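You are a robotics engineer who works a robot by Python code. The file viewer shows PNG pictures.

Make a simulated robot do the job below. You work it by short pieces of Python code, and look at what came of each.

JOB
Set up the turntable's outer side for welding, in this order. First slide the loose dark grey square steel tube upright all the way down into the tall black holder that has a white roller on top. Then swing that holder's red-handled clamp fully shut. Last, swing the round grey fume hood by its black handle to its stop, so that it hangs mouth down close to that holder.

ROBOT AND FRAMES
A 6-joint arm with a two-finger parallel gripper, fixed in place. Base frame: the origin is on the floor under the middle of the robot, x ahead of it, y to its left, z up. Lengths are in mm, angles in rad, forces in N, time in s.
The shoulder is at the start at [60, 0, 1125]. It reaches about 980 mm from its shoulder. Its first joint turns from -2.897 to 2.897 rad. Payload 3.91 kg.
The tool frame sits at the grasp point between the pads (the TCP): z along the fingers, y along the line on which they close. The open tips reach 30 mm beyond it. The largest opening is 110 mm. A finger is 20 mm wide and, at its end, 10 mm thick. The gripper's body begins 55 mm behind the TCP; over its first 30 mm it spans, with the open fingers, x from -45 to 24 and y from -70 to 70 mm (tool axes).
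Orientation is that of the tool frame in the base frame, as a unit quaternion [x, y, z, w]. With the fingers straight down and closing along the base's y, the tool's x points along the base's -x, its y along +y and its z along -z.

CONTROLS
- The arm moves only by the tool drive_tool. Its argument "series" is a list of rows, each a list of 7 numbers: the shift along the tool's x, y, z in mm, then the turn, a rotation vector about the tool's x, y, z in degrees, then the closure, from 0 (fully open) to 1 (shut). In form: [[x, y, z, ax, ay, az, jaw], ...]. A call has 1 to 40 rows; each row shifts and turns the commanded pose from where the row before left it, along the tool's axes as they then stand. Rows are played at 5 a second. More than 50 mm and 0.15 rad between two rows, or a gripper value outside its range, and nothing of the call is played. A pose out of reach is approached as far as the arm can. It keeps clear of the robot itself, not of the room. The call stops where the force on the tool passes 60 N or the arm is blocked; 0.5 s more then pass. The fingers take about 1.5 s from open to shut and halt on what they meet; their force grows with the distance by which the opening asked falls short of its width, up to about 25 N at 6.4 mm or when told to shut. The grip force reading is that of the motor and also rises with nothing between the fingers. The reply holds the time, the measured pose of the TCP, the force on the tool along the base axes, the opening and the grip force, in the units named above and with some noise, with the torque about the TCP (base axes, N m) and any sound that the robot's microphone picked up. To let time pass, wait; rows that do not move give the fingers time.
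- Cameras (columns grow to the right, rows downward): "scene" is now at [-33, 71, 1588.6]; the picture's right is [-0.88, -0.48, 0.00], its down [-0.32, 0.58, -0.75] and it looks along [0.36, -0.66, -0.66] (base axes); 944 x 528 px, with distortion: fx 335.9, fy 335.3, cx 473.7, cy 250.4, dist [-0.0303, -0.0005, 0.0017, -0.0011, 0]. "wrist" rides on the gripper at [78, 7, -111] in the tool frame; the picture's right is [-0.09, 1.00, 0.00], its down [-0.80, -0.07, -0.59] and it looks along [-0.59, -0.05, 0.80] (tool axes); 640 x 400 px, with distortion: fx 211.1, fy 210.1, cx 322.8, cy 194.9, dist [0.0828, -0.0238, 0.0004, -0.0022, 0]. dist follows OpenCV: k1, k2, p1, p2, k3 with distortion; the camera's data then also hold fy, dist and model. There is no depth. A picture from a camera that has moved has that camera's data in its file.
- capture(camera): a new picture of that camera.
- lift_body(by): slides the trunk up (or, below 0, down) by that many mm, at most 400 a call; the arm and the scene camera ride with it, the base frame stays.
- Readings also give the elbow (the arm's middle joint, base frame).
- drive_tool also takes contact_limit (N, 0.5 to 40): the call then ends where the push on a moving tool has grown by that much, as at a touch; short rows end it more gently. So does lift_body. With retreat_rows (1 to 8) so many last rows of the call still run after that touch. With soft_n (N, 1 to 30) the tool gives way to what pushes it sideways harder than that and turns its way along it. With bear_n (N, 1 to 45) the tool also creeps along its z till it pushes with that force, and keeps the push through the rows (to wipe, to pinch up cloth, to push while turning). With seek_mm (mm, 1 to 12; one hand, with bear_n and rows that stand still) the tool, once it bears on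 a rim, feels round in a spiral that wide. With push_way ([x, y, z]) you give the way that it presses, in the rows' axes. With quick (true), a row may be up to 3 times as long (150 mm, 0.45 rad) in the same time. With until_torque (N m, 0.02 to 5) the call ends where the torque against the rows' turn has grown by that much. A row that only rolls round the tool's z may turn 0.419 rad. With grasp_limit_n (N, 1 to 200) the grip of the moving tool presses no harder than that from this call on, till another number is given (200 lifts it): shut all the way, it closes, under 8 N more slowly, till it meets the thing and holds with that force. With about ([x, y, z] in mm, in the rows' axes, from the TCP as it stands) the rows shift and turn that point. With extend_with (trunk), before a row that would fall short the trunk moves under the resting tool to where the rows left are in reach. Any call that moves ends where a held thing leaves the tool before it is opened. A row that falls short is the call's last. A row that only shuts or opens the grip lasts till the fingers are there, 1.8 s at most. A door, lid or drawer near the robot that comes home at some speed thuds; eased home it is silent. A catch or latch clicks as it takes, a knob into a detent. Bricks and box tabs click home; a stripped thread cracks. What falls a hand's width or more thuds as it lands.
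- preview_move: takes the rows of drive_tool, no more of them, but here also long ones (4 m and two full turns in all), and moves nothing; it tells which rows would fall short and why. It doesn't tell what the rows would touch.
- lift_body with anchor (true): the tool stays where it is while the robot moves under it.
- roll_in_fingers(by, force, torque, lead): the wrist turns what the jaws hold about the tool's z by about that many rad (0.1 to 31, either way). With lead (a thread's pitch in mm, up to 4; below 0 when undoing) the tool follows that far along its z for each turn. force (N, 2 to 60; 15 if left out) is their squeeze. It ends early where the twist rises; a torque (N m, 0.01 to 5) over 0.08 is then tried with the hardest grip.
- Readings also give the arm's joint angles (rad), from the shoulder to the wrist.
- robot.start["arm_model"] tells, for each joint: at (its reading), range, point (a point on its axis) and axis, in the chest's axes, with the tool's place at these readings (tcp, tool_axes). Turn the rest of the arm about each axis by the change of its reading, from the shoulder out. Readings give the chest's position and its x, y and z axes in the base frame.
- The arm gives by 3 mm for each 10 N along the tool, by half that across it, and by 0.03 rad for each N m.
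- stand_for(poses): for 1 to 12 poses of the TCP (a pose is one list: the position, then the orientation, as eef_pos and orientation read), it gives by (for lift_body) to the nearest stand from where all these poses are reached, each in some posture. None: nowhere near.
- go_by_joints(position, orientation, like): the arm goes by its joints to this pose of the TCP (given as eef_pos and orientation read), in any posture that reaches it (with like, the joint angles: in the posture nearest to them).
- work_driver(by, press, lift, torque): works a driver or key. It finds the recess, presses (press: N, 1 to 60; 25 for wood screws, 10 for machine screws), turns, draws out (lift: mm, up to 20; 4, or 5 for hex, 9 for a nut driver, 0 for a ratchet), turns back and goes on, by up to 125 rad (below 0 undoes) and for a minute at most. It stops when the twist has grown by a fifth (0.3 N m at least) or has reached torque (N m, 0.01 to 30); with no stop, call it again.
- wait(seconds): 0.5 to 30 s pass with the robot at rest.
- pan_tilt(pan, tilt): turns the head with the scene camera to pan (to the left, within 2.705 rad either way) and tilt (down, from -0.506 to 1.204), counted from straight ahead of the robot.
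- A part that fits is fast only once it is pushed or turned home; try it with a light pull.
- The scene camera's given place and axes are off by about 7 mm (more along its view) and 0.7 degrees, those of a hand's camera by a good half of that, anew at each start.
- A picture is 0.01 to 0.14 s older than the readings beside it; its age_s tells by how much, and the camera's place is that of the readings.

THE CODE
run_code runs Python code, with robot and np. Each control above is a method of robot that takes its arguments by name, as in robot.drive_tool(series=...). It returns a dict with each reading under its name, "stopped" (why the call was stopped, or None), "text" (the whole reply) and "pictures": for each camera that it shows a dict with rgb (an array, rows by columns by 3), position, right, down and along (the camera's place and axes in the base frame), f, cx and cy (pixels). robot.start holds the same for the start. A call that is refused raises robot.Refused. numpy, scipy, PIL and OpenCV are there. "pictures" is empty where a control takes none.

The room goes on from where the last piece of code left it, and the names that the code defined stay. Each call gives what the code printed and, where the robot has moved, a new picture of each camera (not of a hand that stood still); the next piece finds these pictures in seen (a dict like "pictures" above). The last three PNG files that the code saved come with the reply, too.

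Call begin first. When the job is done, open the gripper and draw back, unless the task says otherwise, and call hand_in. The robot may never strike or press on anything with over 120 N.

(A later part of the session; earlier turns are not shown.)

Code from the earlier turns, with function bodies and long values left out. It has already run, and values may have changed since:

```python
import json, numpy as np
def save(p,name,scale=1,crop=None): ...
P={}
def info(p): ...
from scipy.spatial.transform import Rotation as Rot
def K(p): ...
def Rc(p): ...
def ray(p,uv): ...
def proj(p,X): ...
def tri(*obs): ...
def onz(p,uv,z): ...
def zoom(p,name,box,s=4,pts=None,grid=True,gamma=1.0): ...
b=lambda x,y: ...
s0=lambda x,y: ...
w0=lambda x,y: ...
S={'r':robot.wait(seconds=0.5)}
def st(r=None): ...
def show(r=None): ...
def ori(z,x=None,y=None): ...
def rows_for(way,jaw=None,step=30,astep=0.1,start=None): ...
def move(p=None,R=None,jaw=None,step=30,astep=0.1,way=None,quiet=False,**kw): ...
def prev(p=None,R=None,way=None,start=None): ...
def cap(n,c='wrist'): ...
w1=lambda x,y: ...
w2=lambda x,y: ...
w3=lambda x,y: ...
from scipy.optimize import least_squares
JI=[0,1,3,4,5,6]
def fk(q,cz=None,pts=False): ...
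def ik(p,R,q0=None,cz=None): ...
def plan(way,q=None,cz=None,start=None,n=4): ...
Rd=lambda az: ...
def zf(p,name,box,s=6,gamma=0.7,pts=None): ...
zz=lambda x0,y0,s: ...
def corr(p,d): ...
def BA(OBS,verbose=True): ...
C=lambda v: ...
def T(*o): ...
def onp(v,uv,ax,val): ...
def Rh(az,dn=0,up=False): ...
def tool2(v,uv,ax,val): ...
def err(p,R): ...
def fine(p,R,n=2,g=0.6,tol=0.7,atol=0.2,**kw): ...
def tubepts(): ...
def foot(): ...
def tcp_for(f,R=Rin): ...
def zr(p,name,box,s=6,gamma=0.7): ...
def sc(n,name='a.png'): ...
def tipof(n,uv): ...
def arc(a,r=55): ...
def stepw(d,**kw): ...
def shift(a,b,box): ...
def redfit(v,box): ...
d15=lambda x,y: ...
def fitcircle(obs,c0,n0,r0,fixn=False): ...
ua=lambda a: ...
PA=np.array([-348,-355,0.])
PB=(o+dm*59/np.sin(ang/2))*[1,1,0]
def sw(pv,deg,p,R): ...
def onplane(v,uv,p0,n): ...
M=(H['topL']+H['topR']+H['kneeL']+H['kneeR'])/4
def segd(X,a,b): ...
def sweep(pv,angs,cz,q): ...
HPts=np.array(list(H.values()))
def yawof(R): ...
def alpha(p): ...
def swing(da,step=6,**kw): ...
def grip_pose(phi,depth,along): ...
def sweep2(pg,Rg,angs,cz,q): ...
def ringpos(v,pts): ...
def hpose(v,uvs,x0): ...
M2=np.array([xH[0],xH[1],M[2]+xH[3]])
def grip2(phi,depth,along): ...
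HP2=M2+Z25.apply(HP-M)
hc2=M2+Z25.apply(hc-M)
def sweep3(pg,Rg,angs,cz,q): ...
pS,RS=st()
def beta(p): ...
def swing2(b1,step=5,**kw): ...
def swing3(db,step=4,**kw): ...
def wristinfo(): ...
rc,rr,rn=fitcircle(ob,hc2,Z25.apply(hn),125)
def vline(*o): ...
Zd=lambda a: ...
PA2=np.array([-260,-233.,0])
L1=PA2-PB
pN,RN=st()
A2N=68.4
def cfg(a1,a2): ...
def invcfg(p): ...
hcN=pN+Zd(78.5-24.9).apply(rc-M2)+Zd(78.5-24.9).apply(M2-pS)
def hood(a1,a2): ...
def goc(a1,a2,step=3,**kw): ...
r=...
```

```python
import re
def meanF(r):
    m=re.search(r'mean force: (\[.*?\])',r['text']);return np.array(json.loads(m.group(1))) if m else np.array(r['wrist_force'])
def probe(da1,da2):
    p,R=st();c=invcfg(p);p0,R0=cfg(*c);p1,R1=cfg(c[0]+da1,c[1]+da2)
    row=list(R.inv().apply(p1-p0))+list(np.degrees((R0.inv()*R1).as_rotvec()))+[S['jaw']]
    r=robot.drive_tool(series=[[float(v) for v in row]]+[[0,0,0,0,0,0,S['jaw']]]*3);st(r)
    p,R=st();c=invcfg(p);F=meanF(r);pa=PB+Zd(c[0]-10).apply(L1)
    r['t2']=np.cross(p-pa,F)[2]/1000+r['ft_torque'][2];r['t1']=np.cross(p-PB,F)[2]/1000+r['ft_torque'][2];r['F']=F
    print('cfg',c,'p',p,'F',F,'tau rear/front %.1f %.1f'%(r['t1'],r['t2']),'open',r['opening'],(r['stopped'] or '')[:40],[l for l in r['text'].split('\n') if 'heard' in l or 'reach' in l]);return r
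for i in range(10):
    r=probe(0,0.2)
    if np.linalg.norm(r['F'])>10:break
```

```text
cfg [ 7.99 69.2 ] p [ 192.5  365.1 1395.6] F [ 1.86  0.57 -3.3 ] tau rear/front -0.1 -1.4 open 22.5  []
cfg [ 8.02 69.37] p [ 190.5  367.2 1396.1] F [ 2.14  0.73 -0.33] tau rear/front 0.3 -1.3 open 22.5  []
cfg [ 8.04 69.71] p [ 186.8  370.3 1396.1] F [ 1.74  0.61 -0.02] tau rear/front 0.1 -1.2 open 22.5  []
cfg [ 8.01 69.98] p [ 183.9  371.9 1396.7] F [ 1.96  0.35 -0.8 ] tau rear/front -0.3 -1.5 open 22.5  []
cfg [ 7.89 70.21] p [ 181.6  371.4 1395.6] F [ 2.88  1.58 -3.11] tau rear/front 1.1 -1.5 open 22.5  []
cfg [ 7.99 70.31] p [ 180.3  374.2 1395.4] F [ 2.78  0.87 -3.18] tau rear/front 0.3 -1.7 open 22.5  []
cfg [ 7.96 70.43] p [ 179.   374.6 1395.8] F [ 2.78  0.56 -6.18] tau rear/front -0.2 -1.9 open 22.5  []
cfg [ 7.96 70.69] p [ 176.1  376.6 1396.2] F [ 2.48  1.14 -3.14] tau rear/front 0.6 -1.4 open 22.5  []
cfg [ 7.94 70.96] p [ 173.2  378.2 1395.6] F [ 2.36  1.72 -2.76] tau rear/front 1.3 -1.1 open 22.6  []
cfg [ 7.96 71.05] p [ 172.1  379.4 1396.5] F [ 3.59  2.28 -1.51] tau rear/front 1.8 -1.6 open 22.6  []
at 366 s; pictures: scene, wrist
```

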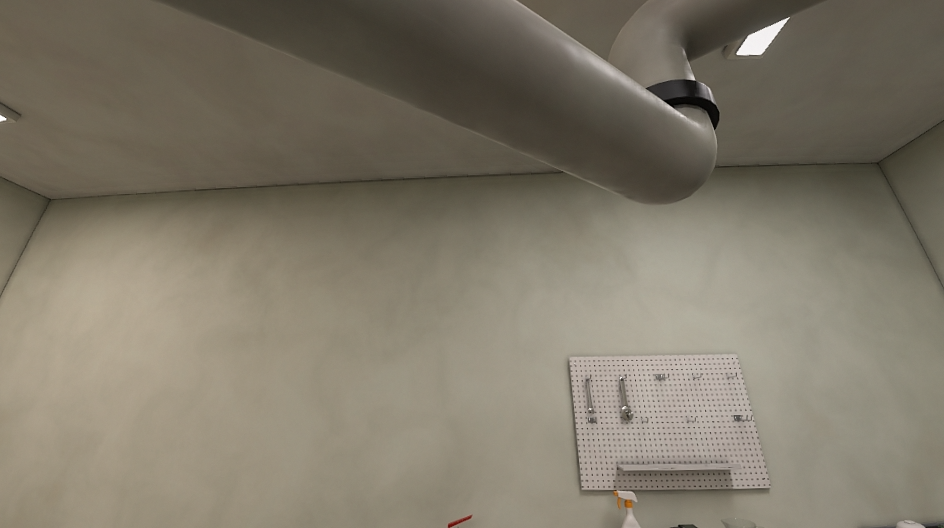

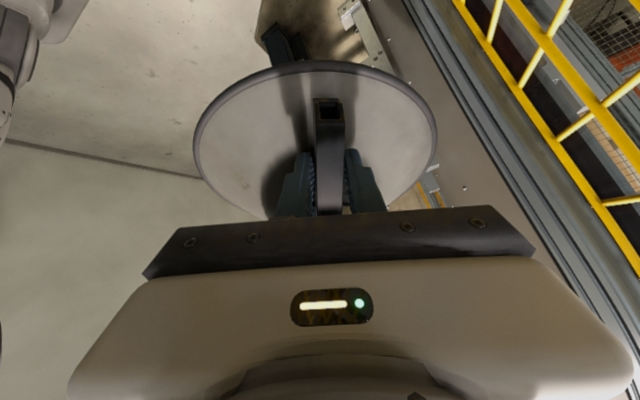

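```python
r=goc(6,71.2,contact_limit=12)
for i in range(16):
    r=probe(0,0.3)
    if np.linalg.norm(r['F'][:2])>9 or 'out of reach' in r['text']:break
wristinfo()
```

```text
cfg [ 6.04 71.24] p [ 174.7  341.  1397. ] F [ 2.4  2.4 -2.2] tau rear/front 2.1 -0.8 open 22.5  []
cfg [ 5.96 71.53] p [ 171.7  341.8 1396.8] F [4.18 3.14 0.58] tau rear/front 2.9 -1.5 open 22.5  []
cfg [ 6.05 71.84] p [ 168.1  346.1 1397. ] F [ 3.01  2.6  -3.35] tau rear/front 2.3 -1.1 open 22.5  []
cfg [ 6.1  72.01] p [ 166.1  348.6 1396.9] F [ 3.25  2.69 -3.62] tau rear/front 2.5 -1.1 open 22.5  []
cfg [ 6.06 72.38] p [ 162.1  350.6 1396.3] F [ 2.69  1.72 -3.94] tau rear/front 1.3 -1.3 open 22.5  []
cfg [ 6.01 72.71] p [ 158.6  352.1 1395.7] F [ 3.77  3.15 -2.69] tau rear/front 2.8 -1.4 open 22.5  []
cfg [ 6.05 73.03] p [ 154.9  355.5 1395.1] F [ 4.44  3.1  -2.17] tau rear/front 2.8 -1.7 open 22.5  []
cfg [ 6.01 73.44] p [ 150.4  357.9 1397.2] F [ 4.14  3.5  -2.72] tau rear/front 3.1 -1.5 open 22.7  []
cfg [ 5.97 73.74] p [ 147.1  359.4 1396.7] F [ 3.14  2.28 -3.24] tau rear/front 1.8 -1.5 open 22.7  []
cfg [ 5.99 73.99] p [ 144.3  361.7 1395.1] F [ 3.87  2.6  -0.88] tau rear/front 2.2 -1.7 open 22.7  []
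cfg [ 6.  74.4] p [ 139.6  365.1 1396.4] F [ 2.65  2.62 -3.21] tau rear/front 2.3 -0.9 open 22.7  []
cfg [ 5.99 74.73] p [ 135.9  367.3 1396.3] F [ 2.28  1.71 -3.32] tau rear/front 1.2 -1.2 open 22.7  []
cfg [ 5.9  75.01] p [ 132.9  367.7 1396.7] F [ 1.16  0.19 -4.12] tau rear/front -0.3 -1.1 open 22.7  []
cfg [ 6.01 75.2 ] p [ 130.5  371.3 1396. ] F [ 2.09  0.83 -7.34] tau rear/front 0.2 -1.4 open 22.7  []
cfg [ 5.97 75.6 ] p [ 126.   373.4 1396.5] F [ 2.1   1.07 -4.87] tau rear/front 0.6 -1.2 open 22.7  []
cfg [ 5.91 75.91] p [ 122.6  374.4 1397. ] F [ 1.5   0.22 -3.66] tau rear/front -0.3 -1.3 open 22.7  []
cfg [ 6.   76.03] p [ 121.   377.1 1396.3] F [ 2.52  0.94 -3.24] tau rear/front 0.2 -1.7 open 22.7  []
  wrist [ -10.  389. 1554.] cam [   0.  425. 1437.]
at 384 s; pictures: scene, wrist
```

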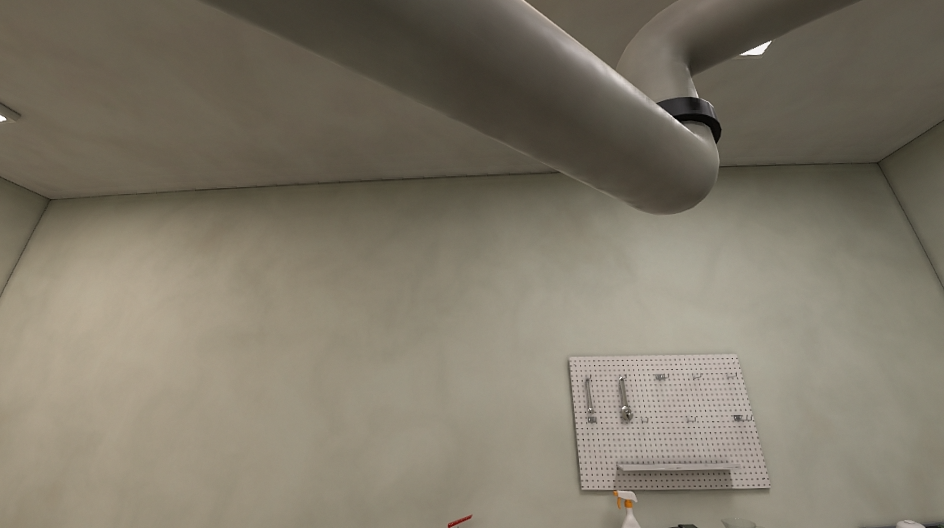

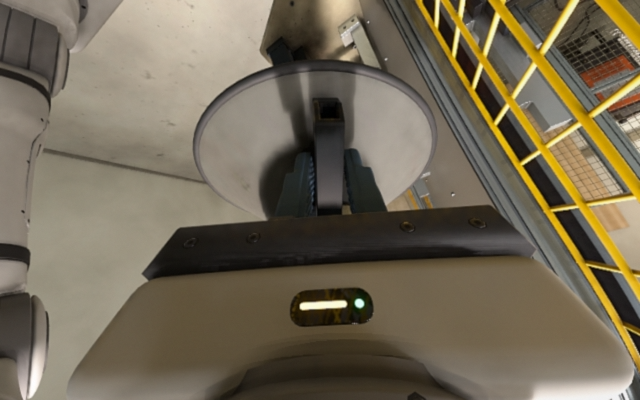

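```python
print(robot.pan_tilt(pan=-2.7,tilt=0.0)['text'].split('\n')[-1])
seq=[(4.5,77),(4,78.5),(3,80),(2,81.5),(1,83),(0,84.5),(-1,86),(-2,88),(-3,90)]
for c_ in seq:
    p,R=cfg(*c_);q,e=ik(p,R);pp,RR,L=fk(q,None,True)
    hh=hood(*c_);Zh=Zd(c_[0]+c_[1]-24.9);X=hh+Zh.apply(HP2-hc2)
    print(c_,p.round(),'hood',hh.round(),'wr',L[4].round(),'el',L[2].round(),q[JI].round(2),e,'clr',round(min(segd(X,L[1],L[2]),segd(X,L[2],L[3]))-70))
prev(way=[cfg(*c_) for c_ in seq])
```

```text
head pan, tilt: [-2.7, 0.0]
(4.5, 77) [ 114.  355. 1396.] hood [ 210.  310. 1345.] wr [ -17.  370. 1553.] el [  55.   26. 1432.] [-1.78 -0.03  1.37 -0.71  1.95  2.03] 0.0 clr 134
(4, 78.5) [  97.  356. 1396.] hood [ 195.  313. 1345.] wr [ -33.  369. 1553.] el [  53.   28. 1432.] [-1.82 -0.02  1.36 -0.71  1.97  2.05] 0.0 clr 129
(3, 80) [  82.  347. 1395.] hood [ 180.  305. 1345.] wr [ -48.  359. 1553.] el [  53.   22. 1432.] [-1.86 -0.04  1.38 -0.7   1.99  2.08] 0.0 clr 119
(2, 81.5) [  67.  338. 1396.] hood [ 165.  298. 1345.] wr [ -63.  348. 1553.] el [  54.   16. 1433.] [-1.91 -0.05  1.4  -0.7   2.01  2.11] 1.5 clr 110
(1, 83) [  51.  330. 1396.] hood [ 149.  290. 1345.] wr [ -77.  335. 1551.] el [  57.    9. 1433.] [-1.96 -0.07  1.42 -0.69  2.01  2.15] 6.4 clr 103
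(0, 84.5) [  35.  322. 1396.] hood [ 134.  282. 1345.] wr [ -91.  322. 1549.] el [  59.    2. 1433.] [-2.01 -0.09  1.44 -0.68  2.01  2.19] 11.6 clr 94
(-1, 86) [  19.  313. 1396.] hood [ 118.  275. 1345.] wr [-104.  310. 1548.] el [  62.   -3. 1433.] [-2.06 -0.1   1.46 -0.68  2.01  2.22] 16.9 clr 86
(-2, 88) [  -3.  309. 1396.] hood [  96.  272. 1345.] wr [-123.  300. 1547.] el [  62.   -3. 1433.] [-2.12 -0.1   1.46 -0.66  2.01  2.27] 22.6 clr 79
(-3, 90) [ -26.  304. 1395.] hood [  74.  269. 1345.] wr [-142.  289. 1546.] el [ 6.100e+01 -1.000e+00  1.433e+03] [-2.18 -0.1   1.46 -0.65  2.01  2.31] 28.1 clr 73
would fall short: row 5, 6, 7, 8, 9 (row 5: joint 5 at its end (1 is at the shoulder); short by 18.0 mm and 0.0 rad; no clear posture reaches the last pose from here; it does with the tool turned by [0.14, 0.489, 0.122] rad about the base axes; with extend_with the robot looks for a place from which the rows are in reach)
at 386 s; pictures: scene, wrist
```

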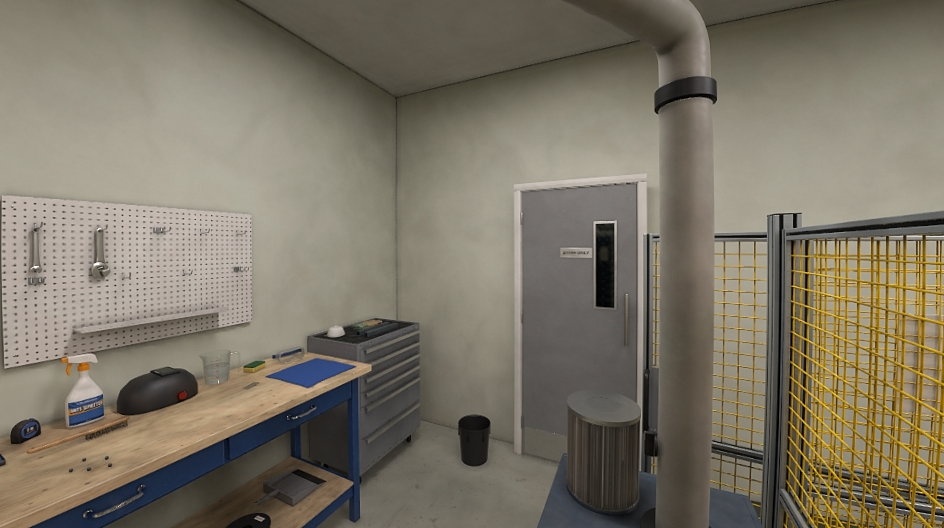

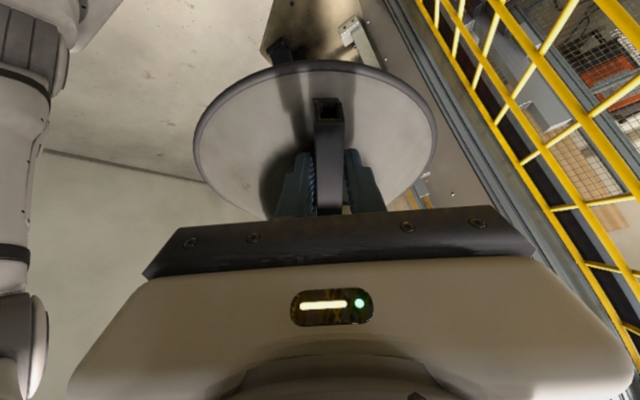

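```python
r=goc(4,76.3,contact_limit=12)
for i in range(17):
    r=probe(-0.06,0.33)
    if np.linalg.norm(r['F'][:2])>9 or 'out of reach' in r['text']:break
wristinfo();print(S['r']['joint angles'])
```

```text
cfg [ 3.91 76.36] p [ 122.1  338.  1396.3] F [ 3.6  1.6 -0.5] tau rear/front 1.0 -2.1 open 22.8  []
cfg [ 3.95 76.71] p [ 118.   341.6 1396.9] F [3.28 3.01 0.01] tau rear/front 2.7 -1.1 open 22.8  []
cfg [ 3.98 76.8 ] p [ 117.   342.8 1397.4] F [3.66 3.1  0.14] tau rear/front 2.6 -1.5 open 22.4  []
cfg [ 3.87 77.33] p [ 111.1  344.6 1396.1] F [ 3.83  3.61 -0.2 ] tau rear/front 3.2 -1.4 open 22.4  []
cfg [ 3.87 77.49] p [ 109.3  345.7 1397.1] F [ 4.29  3.23 -1.1 ] tau rear/front 2.8 -1.8 open 22.7  []
cfg [ 3.79 78.03] p [ 103.3  348.1 1395.7] F [ 3.6   3.44 -1.13] tau rear/front 3.0 -1.4 open 22.7  []
cfg [ 3.6  78.42] p [  99.2  347.2 1396.7] F [3.88 3.18 0.15] tau rear/front 2.7 -1.7 open 22.7  []
cfg [ 3.58 78.67] p [  96.4  348.6 1396.4] F [4.15 2.96 0.05] tau rear/front 2.5 -1.8 open 22.7  []
cfg [ 3.49 78.9 ] p [  93.9  348.6 1396.3] F [ 3.63  3.33 -0.56] tau rear/front 2.8 -1.5 open 22.7  []
cfg [ 3.35 79.26] p [  90.   348.5 1395.6] F [ 4.29  3.05 -0.16] tau rear/front 2.4 -2.1 open 22.7  []
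cfg [ 3.34 79.57] p [  86.4  350.4 1396.1] F [3.72 3.3  0.09] tau rear/front 2.8 -1.5 open 22.7  []
cfg [ 3.31 79.9 ] p [  82.7  352.1 1396.5] F [ 3.54  2.61 -0.69] tau rear/front 2.0 -1.7 open 22.7  []
cfg [ 3.28 80.21] p [  79.1  353.7 1395.7] F [ 4.33  3.26 -0.23] tau rear/front 2.6 -2.0 open 22.7  []
cfg [ 3.2  80.53] p [  75.5  354.5 1397.1] F [4.54 3.37 0.02] tau rear/front 2.7 -2.1 open 22.7  []
cfg [ 3.17 80.64] p [  74.3  354.7 1395.6] F [ 6.94  2.78 -0.06] tau rear/front 1.6 -4.1 open 22.7  []
cfg [ 3.23 80.78] p [  72.5  356.7 1395.7] F [14.43  0.42 -0.03] tau rear/front -1.9 -10.0 open 22.7  []
  wrist [ -62.  365. 1553.] cam [ -50.  399. 1435.]
[-1.894, -0.012, 0.0, 1.353, -0.717, 1.997, 2.084]
at 403 s; pictures: scene, wrist
```

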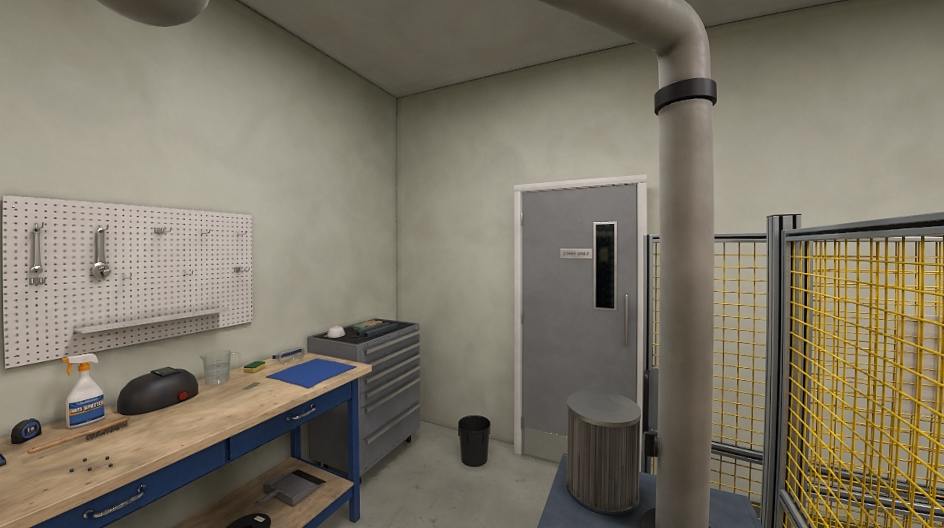

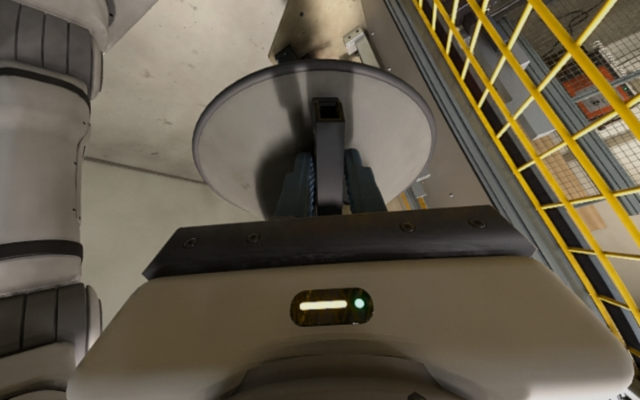

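```python
r=probe(0,-0.45)
r=robot.lift_body(by=60,anchor=True);st(r);show()
for a1 in [3,2,1,0,-1,-2]:
    h_=hood(a1,80.4)+[10,0,0];print(a1,h_.round(),np.linalg.norm(h_[:2]-[520,235]).round())
prev(way=[cfg(*c_) for c_ in [(2,80.3),(1,80.3),(0,80.3),(0,81),(-1,81)]])
```

```text
cfg [ 3.08 80.75] p [  73.2  353.7 1396.8] F [6.19 2.91 0.06] tau rear/front 1.9 -3.5 open 22.7  []
{'stopped': None, 'eef_pos': [73.2, 353.7, 1396.8], 'orientation': [0.203, 0.917, 0.052, 0.339], 'wrist_force': [6.2, 1.7, 0.7], 'ft_torque': [0.28, 0.11, -0.34], 'opening': 22.7, 'grasp_force': 15.6, 'joint angles': [-1.888, -0.058, 0.0, 1.562, -0.675, 1.868, 2.197], 'elbow': [53.5, 13.9, 1489.6]} 1090.2
3 [ 185.  309. 1345.] 343.0
2 [ 187.  288. 1345.] 337.0
1 [ 188.  267. 1345.] 334.0
0 [ 188.  246. 1345.] 332.0
-1 [ 189.  225. 1345.] 332.0
-2 [ 188.  205. 1345.] 333.0
every row is in reach
at 405 s; pictures: scene, wrist
```

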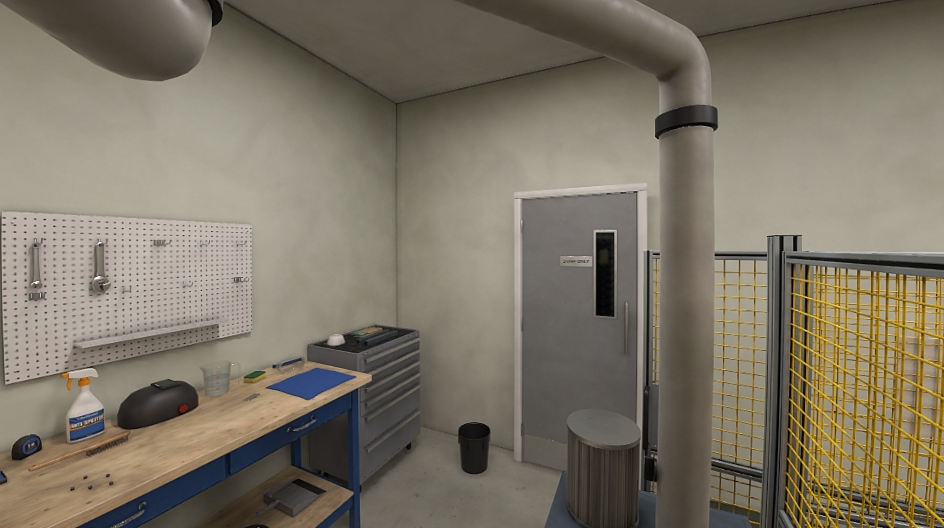

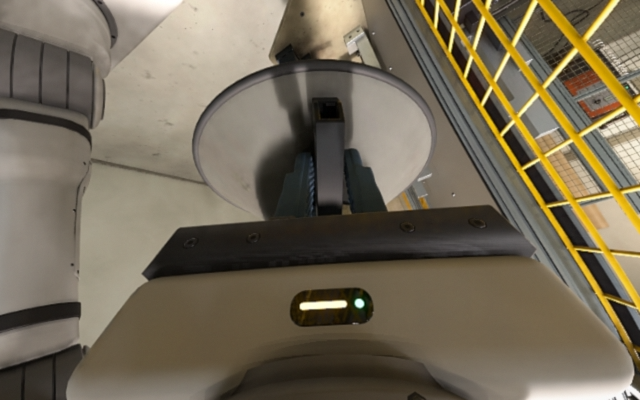

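```python
t2=-3.0
for i in range(24):
    c=invcfg(st()[0])
    if c[0]<0.1:break
    r=probe(-0.2,float(np.clip(0.025*(t2+3.0),-0.12,0.08)));t2=r['t2']
    if np.linalg.norm(r['F'][:2])>14 or 'out of reach' in r['text']:break
wristinfo()
```

```text
cfg [ 2.95 80.61] p [  75.1  350.3 1396.1] F [6.53 3.2  0.83] tau rear/front 2.3 -3.5 open 22.5  []
cfg [ 2.68 80.76] p [  74.   346.2 1396.8] F [5.18 2.39 0.22] tau rear/front 1.7 -2.8 open 22.6  []
cfg [ 2.52 80.76] p [  74.3  343.1 1397.2] F [4.71 2.81 0.31] tau rear/front 2.1 -2.4 open 22.6  []
cfg [ 2.43 80.66] p [  75.7  340.6 1396.5] F [4.53 2.86 0.07] tau rear/front 2.1 -2.3 open 22.6  []
cfg [ 2.15 80.65] p [  76.3  335.3 1397. ] F [ 4.45  2.12 -0.35] tau rear/front 1.3 -2.6 open 22.6  []
cfg [ 1.96 80.58] p [  77.5  331.1 1395.5] F [5.79 3.62 0.09] tau rear/front 2.9 -2.8 open 22.6  []
cfg [ 1.71 80.66] p [  77.1  327.  1397.1] F [6.05 2.85 0.14] tau rear/front 2.0 -3.4 open 22.6  []
cfg [ 1.54 80.72] p [  76.7  324.1 1396.2] F [ 5.32  2.97 -0.5 ] tau rear/front 2.3 -2.7 open 22.6  []
cfg [ 1.36 80.64] p [  77.9  320.1 1396.1] F [ 4.96  2.17 -0.9 ] tau rear/front 1.5 -2.7 open 22.6  []
cfg [ 1.15 80.68] p [  77.8  316.4 1396.8] F [5.36 2.32 0.38] tau rear/front 1.6 -3.0 open 22.6  []
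cfg [ 0.94 80.66] p [  78.4  312.2 1396.9] F [ 3.93  2.21 -0.07] tau rear/front 1.5 -2.2 open 22.6  []
cfg [ 0.73 80.77] p [  77.5  309.  1397.5] F [5.15 3.33 0.12] tau rear/front 2.8 -2.4 open 22.7  []
cfg [ 0.59 80.69] p [  78.6  305.8 1397.1] F [6.83 3.06 0.27] tau rear/front 2.3 -3.7 open 22.7  []
cfg [ 0.35 80.66] p [  79.2  301.  1396.4] F [6.41 2.5  0.04] tau rear/front 1.8 -3.5 open 22.6  []
cfg [ 0.12 80.66] p [  79.5  296.7 1396.6] F [5.6  1.74 0.11] tau rear/front 1.1 -3.3 open 22.6  []
cfg [-0.14 80.77] p [  78.6  292.4 1396.7] F [ 7.37  2.18 -0.17] tau rear/front 1.5 -4.3 open 22.6  []
  wrist [ -53.  308. 1553.] cam [ -42.  342. 1436.]
at 419 s; pictures: scene, wrist
```

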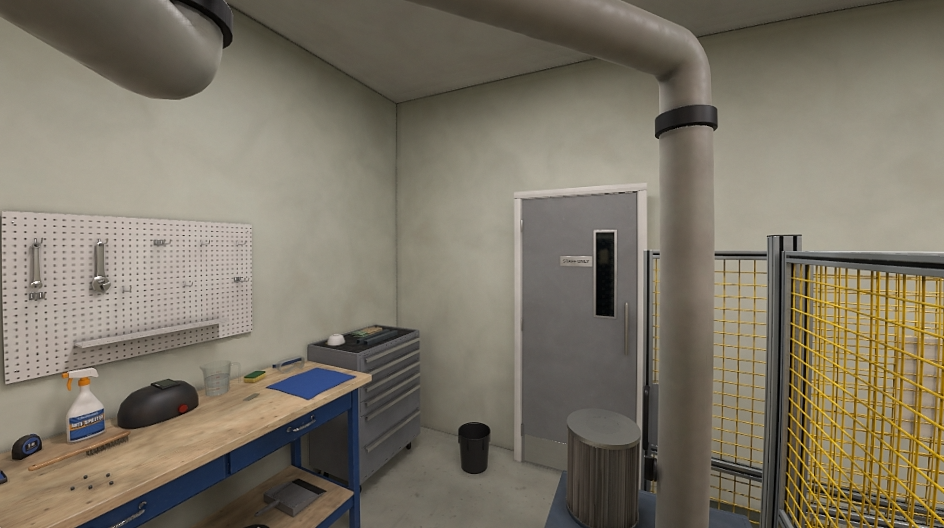

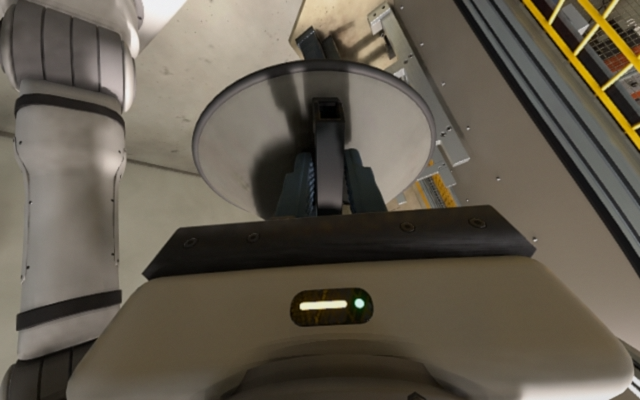

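```python
r=probe(0.15,-0.1)
cap('wL')
S['jaw']=0.5
r=robot.drive_tool(series=[[0,0,0,0,0,0,0.7],[0,0,0,0,0,0,0.5],[0,0,0,0,0,0,0.5],[0,0,0,0,0,0,0.5]],grasp_limit_n=200);st(r);show()
cap('wM')
p,R=st()
way=[(p-R.apply([0,0,55]),R),(p-R.apply([0,0,55])+[-45,30,0],R)]
plan(way);prev(way=way)
```

```text
cfg [-0.13 80.77] p [  78.6  292.6 1396.7] F [ 4.97 -2.16  0.12] tau rear/front -3.1 -4.5 open 22.6  []
{'stopped': None, 'eef_pos': [80.5, 292.6, 1394.6], 'orientation': [0.22, 0.912, 0.041, 0.343], 'wrist_force': [-0.5, -0.5, -0.3], 'ft_torque': [0.02, 0.02, 0.0], 'opening': 54.8, 'grasp_force': 0.2, 'joint angles': [-1.918, -0.19, 0.0, 1.693, -0.663, 1.92, 2.246], 'elbow': [72.1, -35.6, 1490.3]} 1087.8
  >> ['mean force: [0.12, 0.03, 0.06]', "joints allow a turn about the tool's z of: [0.698, -5.236]"]
[  45.07940877  296.78968377 1436.46679193] q [-2.005 -0.148  1.548 -0.672  2.007  2.252] err 11.6 elbow [  69.  -20. 1489.] wrist [ -82.  305. 1589.]
[7.94087690e-02 3.26789684e+02 1.43646679e+03] q [-2.079 -0.052  1.459 -0.653  2.007  2.321] err 20.5 elbow [  52.   15. 1489.] wrist [-123.  328. 1587.]
would fall short: row 1, 2 (row 1: joint 5 at its end (1 is at the shoulder); short by 20.0 mm and 0.0 rad; no clear posture reaches the last pose from here; it does with the tool turned by [0.192, 0.471, 0.122] rad about the base axes; with extend_with the robot looks for a place from which the rows are in reach)
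at 423 s; pictures: scene, wrist
```

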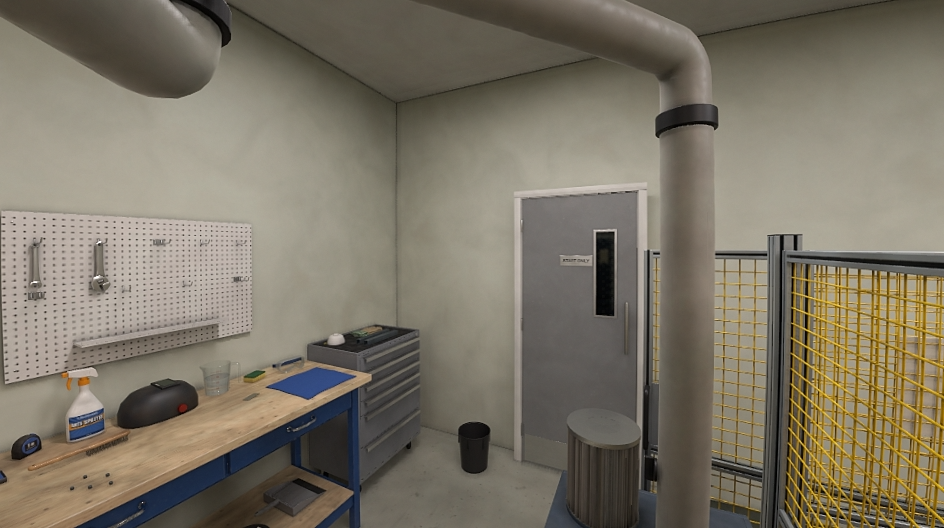

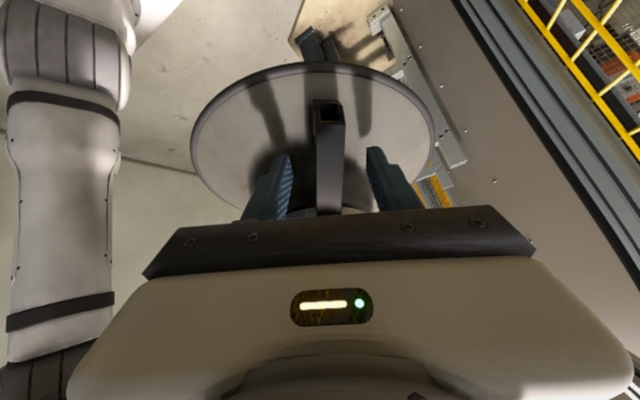

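```python
p,R=st();q0=np.array(S['r']['joint angles'])
out=ua(65+80.5)
hcF=hood(0,80.6)+[10,0,0];ZF=Zd(80.5-24.9)
nF=ZF.apply(rn);e1=np.cross(nF,[1,0,0]);e1/=np.linalg.norm(e1);e2=np.cross(nF,e1);t=np.linspace(0,2*np.pi,48)
RIMF=hcF+131*(np.outer(np.cos(t),e1)+np.outer(np.sin(t),e2))
def tilt_about_y(R,d): return R*Rot.from_rotvec([0,np.radians(d),0])
for d,yw in [(0,0),(8,0),(-8,0),(0,8),(-8,8),(8,8)]:
    R1=Zd(yw)*tilt_about_y(R,d);q,e=ik(p+40*out+[0,0,20],R1);print(d,yw,q[JI],e)
```

```text
0 0 [-1.983 -0.099  1.552 -0.662  1.998  2.269] 0.0
8 0 [-1.943 -0.137  1.545 -0.564  1.923  2.251] 0.0
-8 0 [-2.008 -0.089  1.6   -0.755  2.007  2.281] 13.1
0 8 [-2.007 -0.14   1.592 -0.686  1.927  2.171] 0.0
-8 8 [-2.044 -0.107  1.612 -0.787  1.993  2.193] 0.0
8 8 [-1.958 -0.173  1.579 -0.579  1.859  2.141] 0.0
at 423 s; pictures: none, as the robot has not moved
```

```python
Ra1=Zd(3)*tilt_about_y(R,4);Ra2=Zd(10)*tilt_about_y(R,14)
way=[(p+35*out+[0,0,22],Ra1),(p+70*out+[-25,0,30],Ra2)]
q=plan(way);prev(way=way)
pp,RR,L=fk(q,None,True)
X=RIMF*[1,1,0];fl=lambda a:a*np.array([1,1,0])
print('plan-view clearance to rim: forearm',segd(X,fl(L[2]),fl(L[4])).round(),'elbow',np.linalg.norm(X-fl(L[2]),axis=1).min().round(),'tip',np.linalg.norm(X-fl(pp+RR.apply([0,0,30])),axis=1).min().round())
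```

```text
[  51.6555834   312.42421829 1416.6       ] q [-1.964 -0.141  1.565 -0.625  1.936  2.212] err 0.0 elbow [  67.  -17. 1489.] wrist [ -71.  316. 1581.]
[  -2.1888332   332.24843658 1424.6       ] q [-2.034 -0.112  1.466 -0.493  1.866  2.175] err 0.0 elbow [  63.   -6. 1490.] wrist [ -95.  310. 1606.]
would fall short: row 2 (row 2: the arm would meet the robot's body; short by 41.0 mm and 0.175 rad; no clear posture reaches the last pose from here; it does with the tool turned by [-0.122, 0.227, -0.035] rad about the base axes; with extend_with the robot looks for a place from which the rows are in reach)
plan-view clearance to rim: forearm 99.0 elbow 154.0 tip 69.0
at 423 s; pictures: scene, wrist
```

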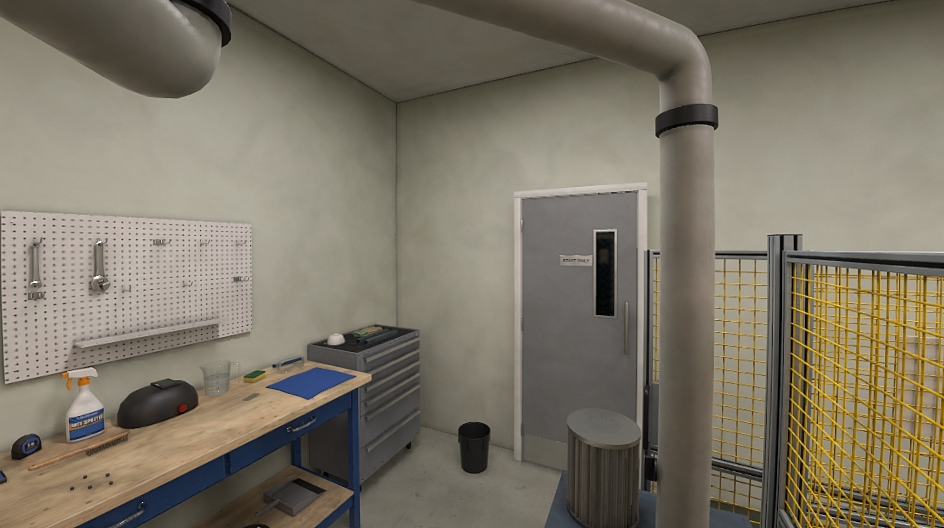

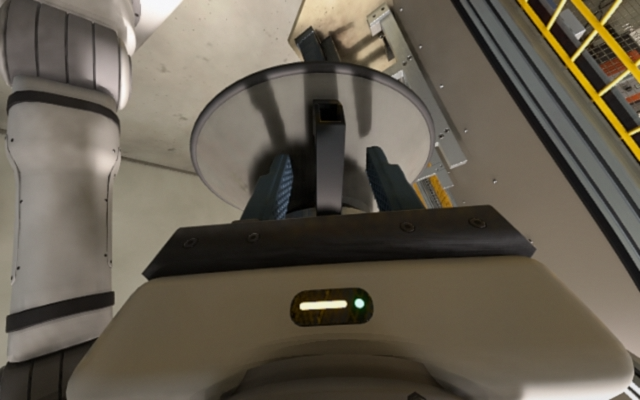

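```python
move(way=way[:1],step=5,contact_limit=4)
cap('wN')
p,R=st();zt=R.apply([0,0,1]);ax=np.cross(zt,[0,0,-1]);Rv=Rot.from_rotvec(ax/np.linalg.norm(ax)*np.arccos(-zt[2])*0.8)*R
w=np.array([-70,350,1600.]);way=[(w-205*Rv.apply([0,0,1]),Rv)]
q=plan(way);print(robot.preview_move(series=rows_for(way,step=10,astep=0.05))['text'])
pp,RR,L=fk(q,None,True);print('cam',(pp+RR.apply([78,7,-111])).round())
print('plan-view clearance to rim: forearm',segd(X,fl(L[2]),fl(L[4])).round(),'elbow',np.linalg.norm(X-fl(L[2]),axis=1).min().round(),'tip',np.linalg.norm(X-fl(pp+RR.apply([0,0,30])),axis=1).min().round())
```

```text
{'stopped': None, 'eef_pos': [50.0, 313.3, 1418.9], 'orientation': [0.194, 0.93, 0.057, 0.308], 'wrist_force': [0.1, -0.5, 0.3], 'ft_torque': [0.01, -0.03, 0.01], 'opening': 54.8, 'grasp_force': 0.1, 'joint angles': [-1.965, -0.134, 0.0, 1.555, -0.623, 1.939, 2.211], 'elbow': [66.3, -13.7, 1491.2]} 1087.8
  >> ["joints allow a turn about the tool's z of: [0.698, -5.061]"]
[ -96.0385229   350.59009379 1803.33874966] q [-2.141  0.148  0.319 -0.341  2.007  2.253] err 200.6 elbow [   8.   81. 1478.] wrist [ -64.  193. 1825.]
Traceback (most recent call last):
  File "code92", line 6, in <module>
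    q=plan(way);print(robot.preview_move(series=rows_for(way,step=10,astep=0.05))['text'])
                      ~~~~~~~~~~~~~~~~~~^^^^^^^^^^^^^^^^^^^^^^^^^^^^^^^^^^^^^^^^^
Refused: the rows must be a list of 1 to 40 entries
at 426 s; pictures: scene, wrist
```

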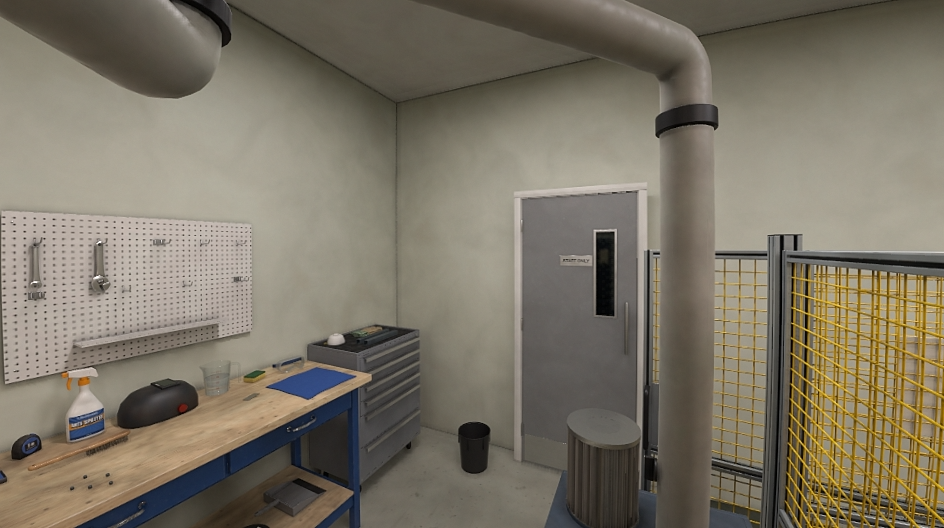

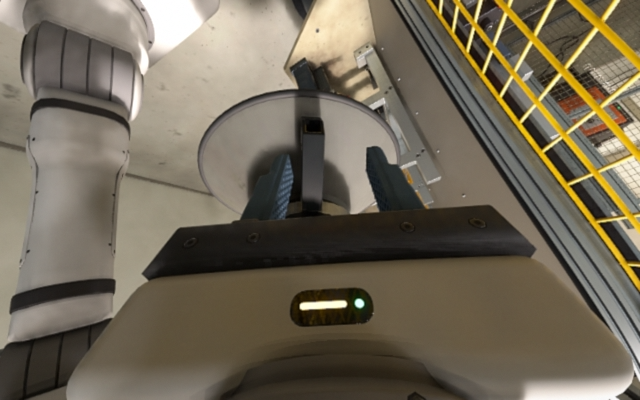

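```python
way=[(w+205*Rv.apply([0,0,1]),Rv)]
q=plan(way);print(robot.preview_move(series=rows_for(way,step=10,astep=0.05))['text'])
pp,RR,L=fk(q,None,True);print('cam',(pp+RR.apply([78,7,-111])).round())
print('plan-view clearance to rim: forearm',segd(X,fl(L[2]),fl(L[4])).round(),'elbow',np.linalg.norm(X-fl(L[2]),axis=1).min().round(),'tip',np.linalg.norm(X-fl(pp+RR.apply([0,0,30])),axis=1).min().round())
```

```text
[ -43.9614771   349.40990621 1396.66125034] q [-1.926 -0.049  1.419 -0.122  1.817  2.311] err 0.0 elbow [  54.   17. 1489.] wrist [ -70.  350. 1600.]
every row is in reach
cam [-126.  387. 1498.]
plan-view clearance to rim: forearm 80.0 elbow 138.0 tip 121.0
at 426 s; pictures: scene, wrist
```

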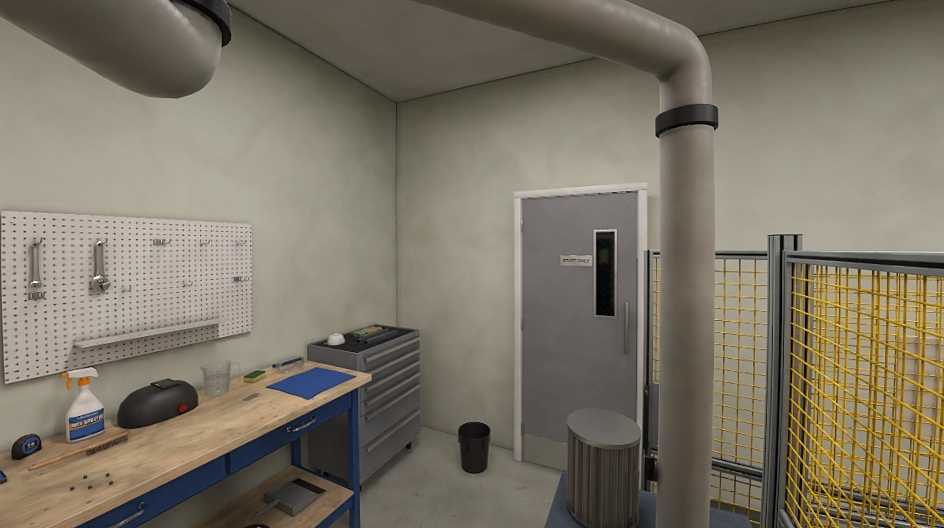

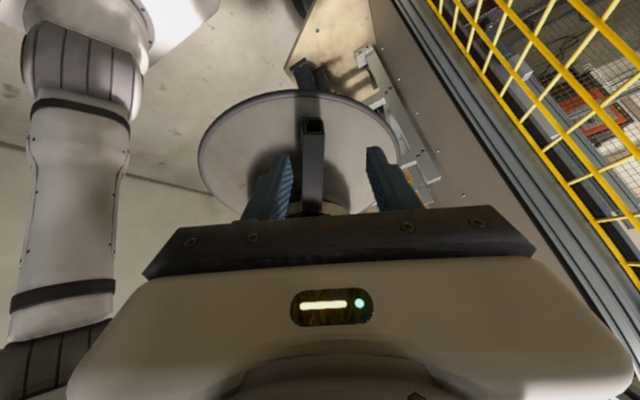

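```python
w=np.array([-82,352,1600.]);way=[(w+205*Rv.apply([0,0,1]),Rv)]
tx=robot.preview_move(series=rows_for(way,step=10,astep=0.05))['text'];print(tx)
if 'every row' not in tx: w=np.array([-72,350,1600.]);way=[(w+205*Rv.apply([0,0,1]),Rv)]
move(way=way,step=10,astep=0.05,contact_limit=5)
cap('wO');save(P['wO'],'a.png',1.5)
r=robot.lift_body(by=-130,contact_limit=5);st(r);show();cap('wP');save(P['wP'],'b.png',1.5)
```

```text
every row is in reach
{'stopped': None, 'eef_pos': [-55.7, 351.9, 1395.4], 'orientation': [0.203, 0.977, 0.01, 0.063], 'wrist_force': [0.5, -0.1, 0.2], 'ft_torque': [0.03, 0.03, -0.01], 'opening': 54.8, 'grasp_force': 0.0, 'joint angles': [-1.953, -0.031, 0.0, 1.405, -0.119, 1.819, 2.339], 'elbow': [50.1, 21.8, 1487.7]} 1087.8
  >> ["joints allow a turn about the tool's z of: [0.524, -5.236]"]
{'stopped': None, 'eef_pos': [-57.5, 350.5, 1265.3], 'orientation': [0.203, 0.977, 0.01, 0.063], 'wrist_force': [0.3, 0.6, -0.2], 'ft_torque': [0.0, 0.02, -0.02], 'opening': 54.8, 'grasp_force': 0.1, 'joint angles': [-1.953, -0.033, 0.0, 1.41, -0.119, 1.815, 2.339], 'elbow': [48.2, 22.4, 1363.0]} 960.3
at 440 s; pictures: scene, wrist, a.png, b.png
```

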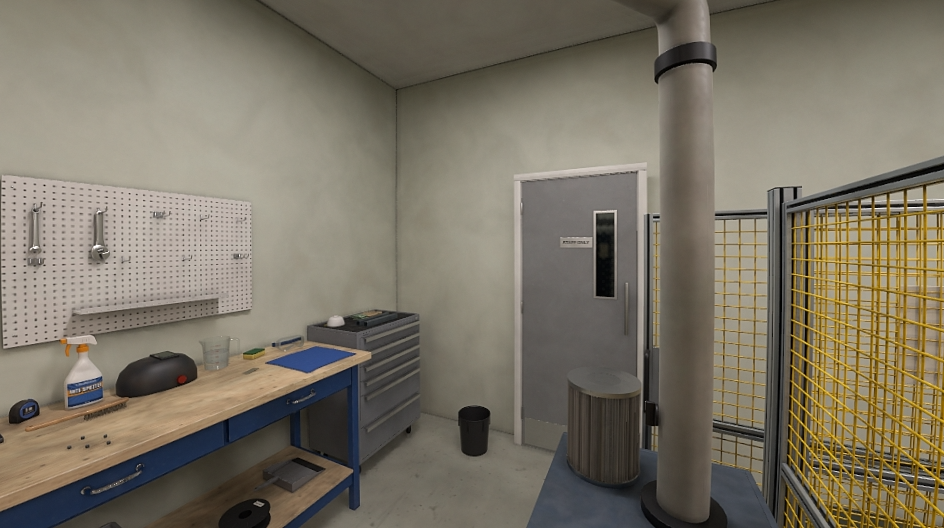

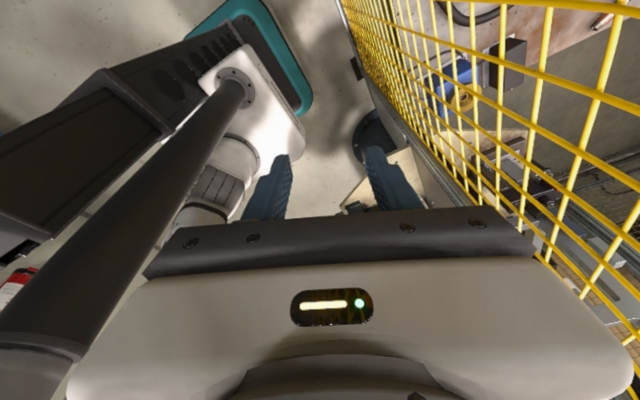

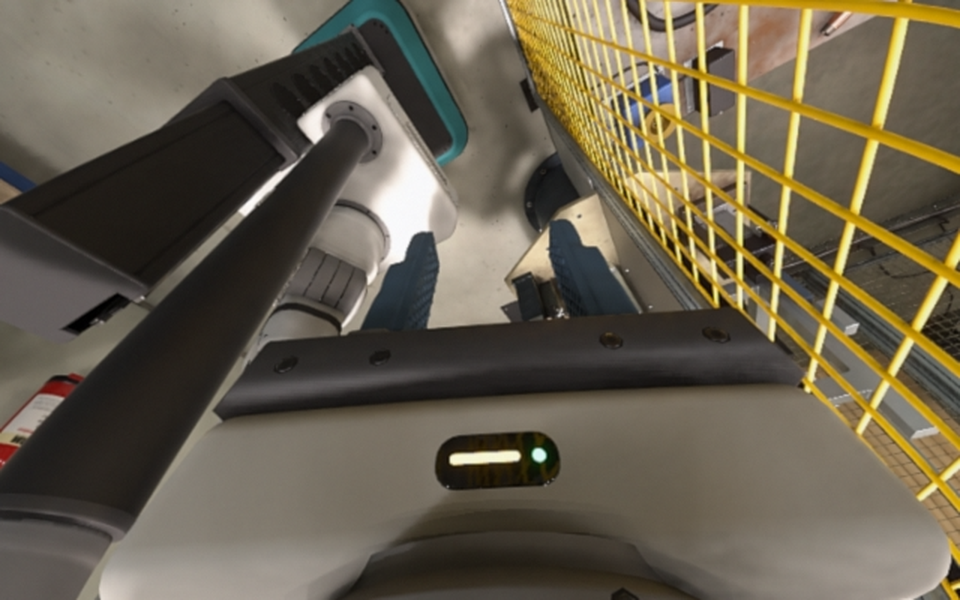

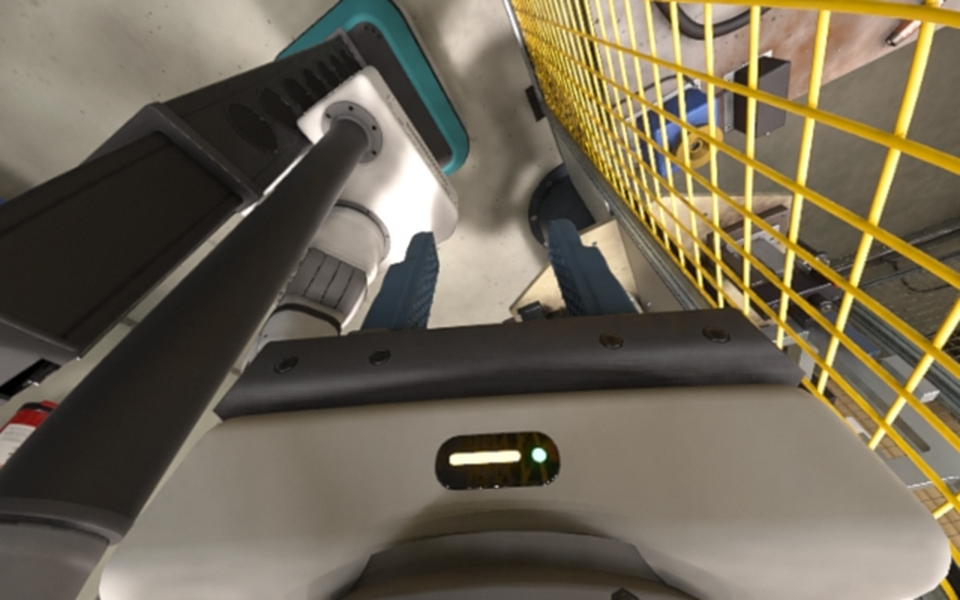

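```python
r=robot.lift_body(by=-310,contact_limit=5);st(r);show()
S['jaw']=0.0
r=robot.drive_tool(series=[[0,0,0,0,0,0,0.0]]*2);st(r)
print(robot.pan_tilt(pan=-1.5,tilt=-0.5)['text'].split('\n')[-1]);cap('f0','scene')
print(robot.pan_tilt(pan=0.0,tilt=-0.3)['text'].split('\n')[-1]);cap('f1','scene')
MF=PA+Zd(80.2).apply(M-PA);HF=PA+Zd(80.2).apply(HPts-PA)
zoom(P['f1'],'a.png',(0,0,944,528),1,pts=np.r_[RIMF[::2],HF],grid=False)
zoom(P['f0'],'b.png',(0,0,944,528),1,pts=np.array([[-348.3+59.1*np.cos(a),-355.4+59.1*np.sin(a),1889.4] for a in np.linspace(0,6.28,16)]),grid=False)
```

```text
{'stopped': None, 'eef_pos': [-54.4, 351.0, 956.3], 'orientation': [0.203, 0.977, 0.01, 0.063], 'wrist_force': [0.4, 0.3, -0.7], 'ft_torque': [-0.03, 0.01, 0.02], 'opening': 54.8, 'grasp_force': 0.1, 'joint angles': [-1.951, -0.033, 0.0, 1.408, -0.119, 1.817, 2.337], 'elbow': [51.6, 22.7, 1051.3]} 649.1
cut short: leg 1
cut short: leg 1
at 463 s; pictures: scene, wrist, a.png, b.png
```

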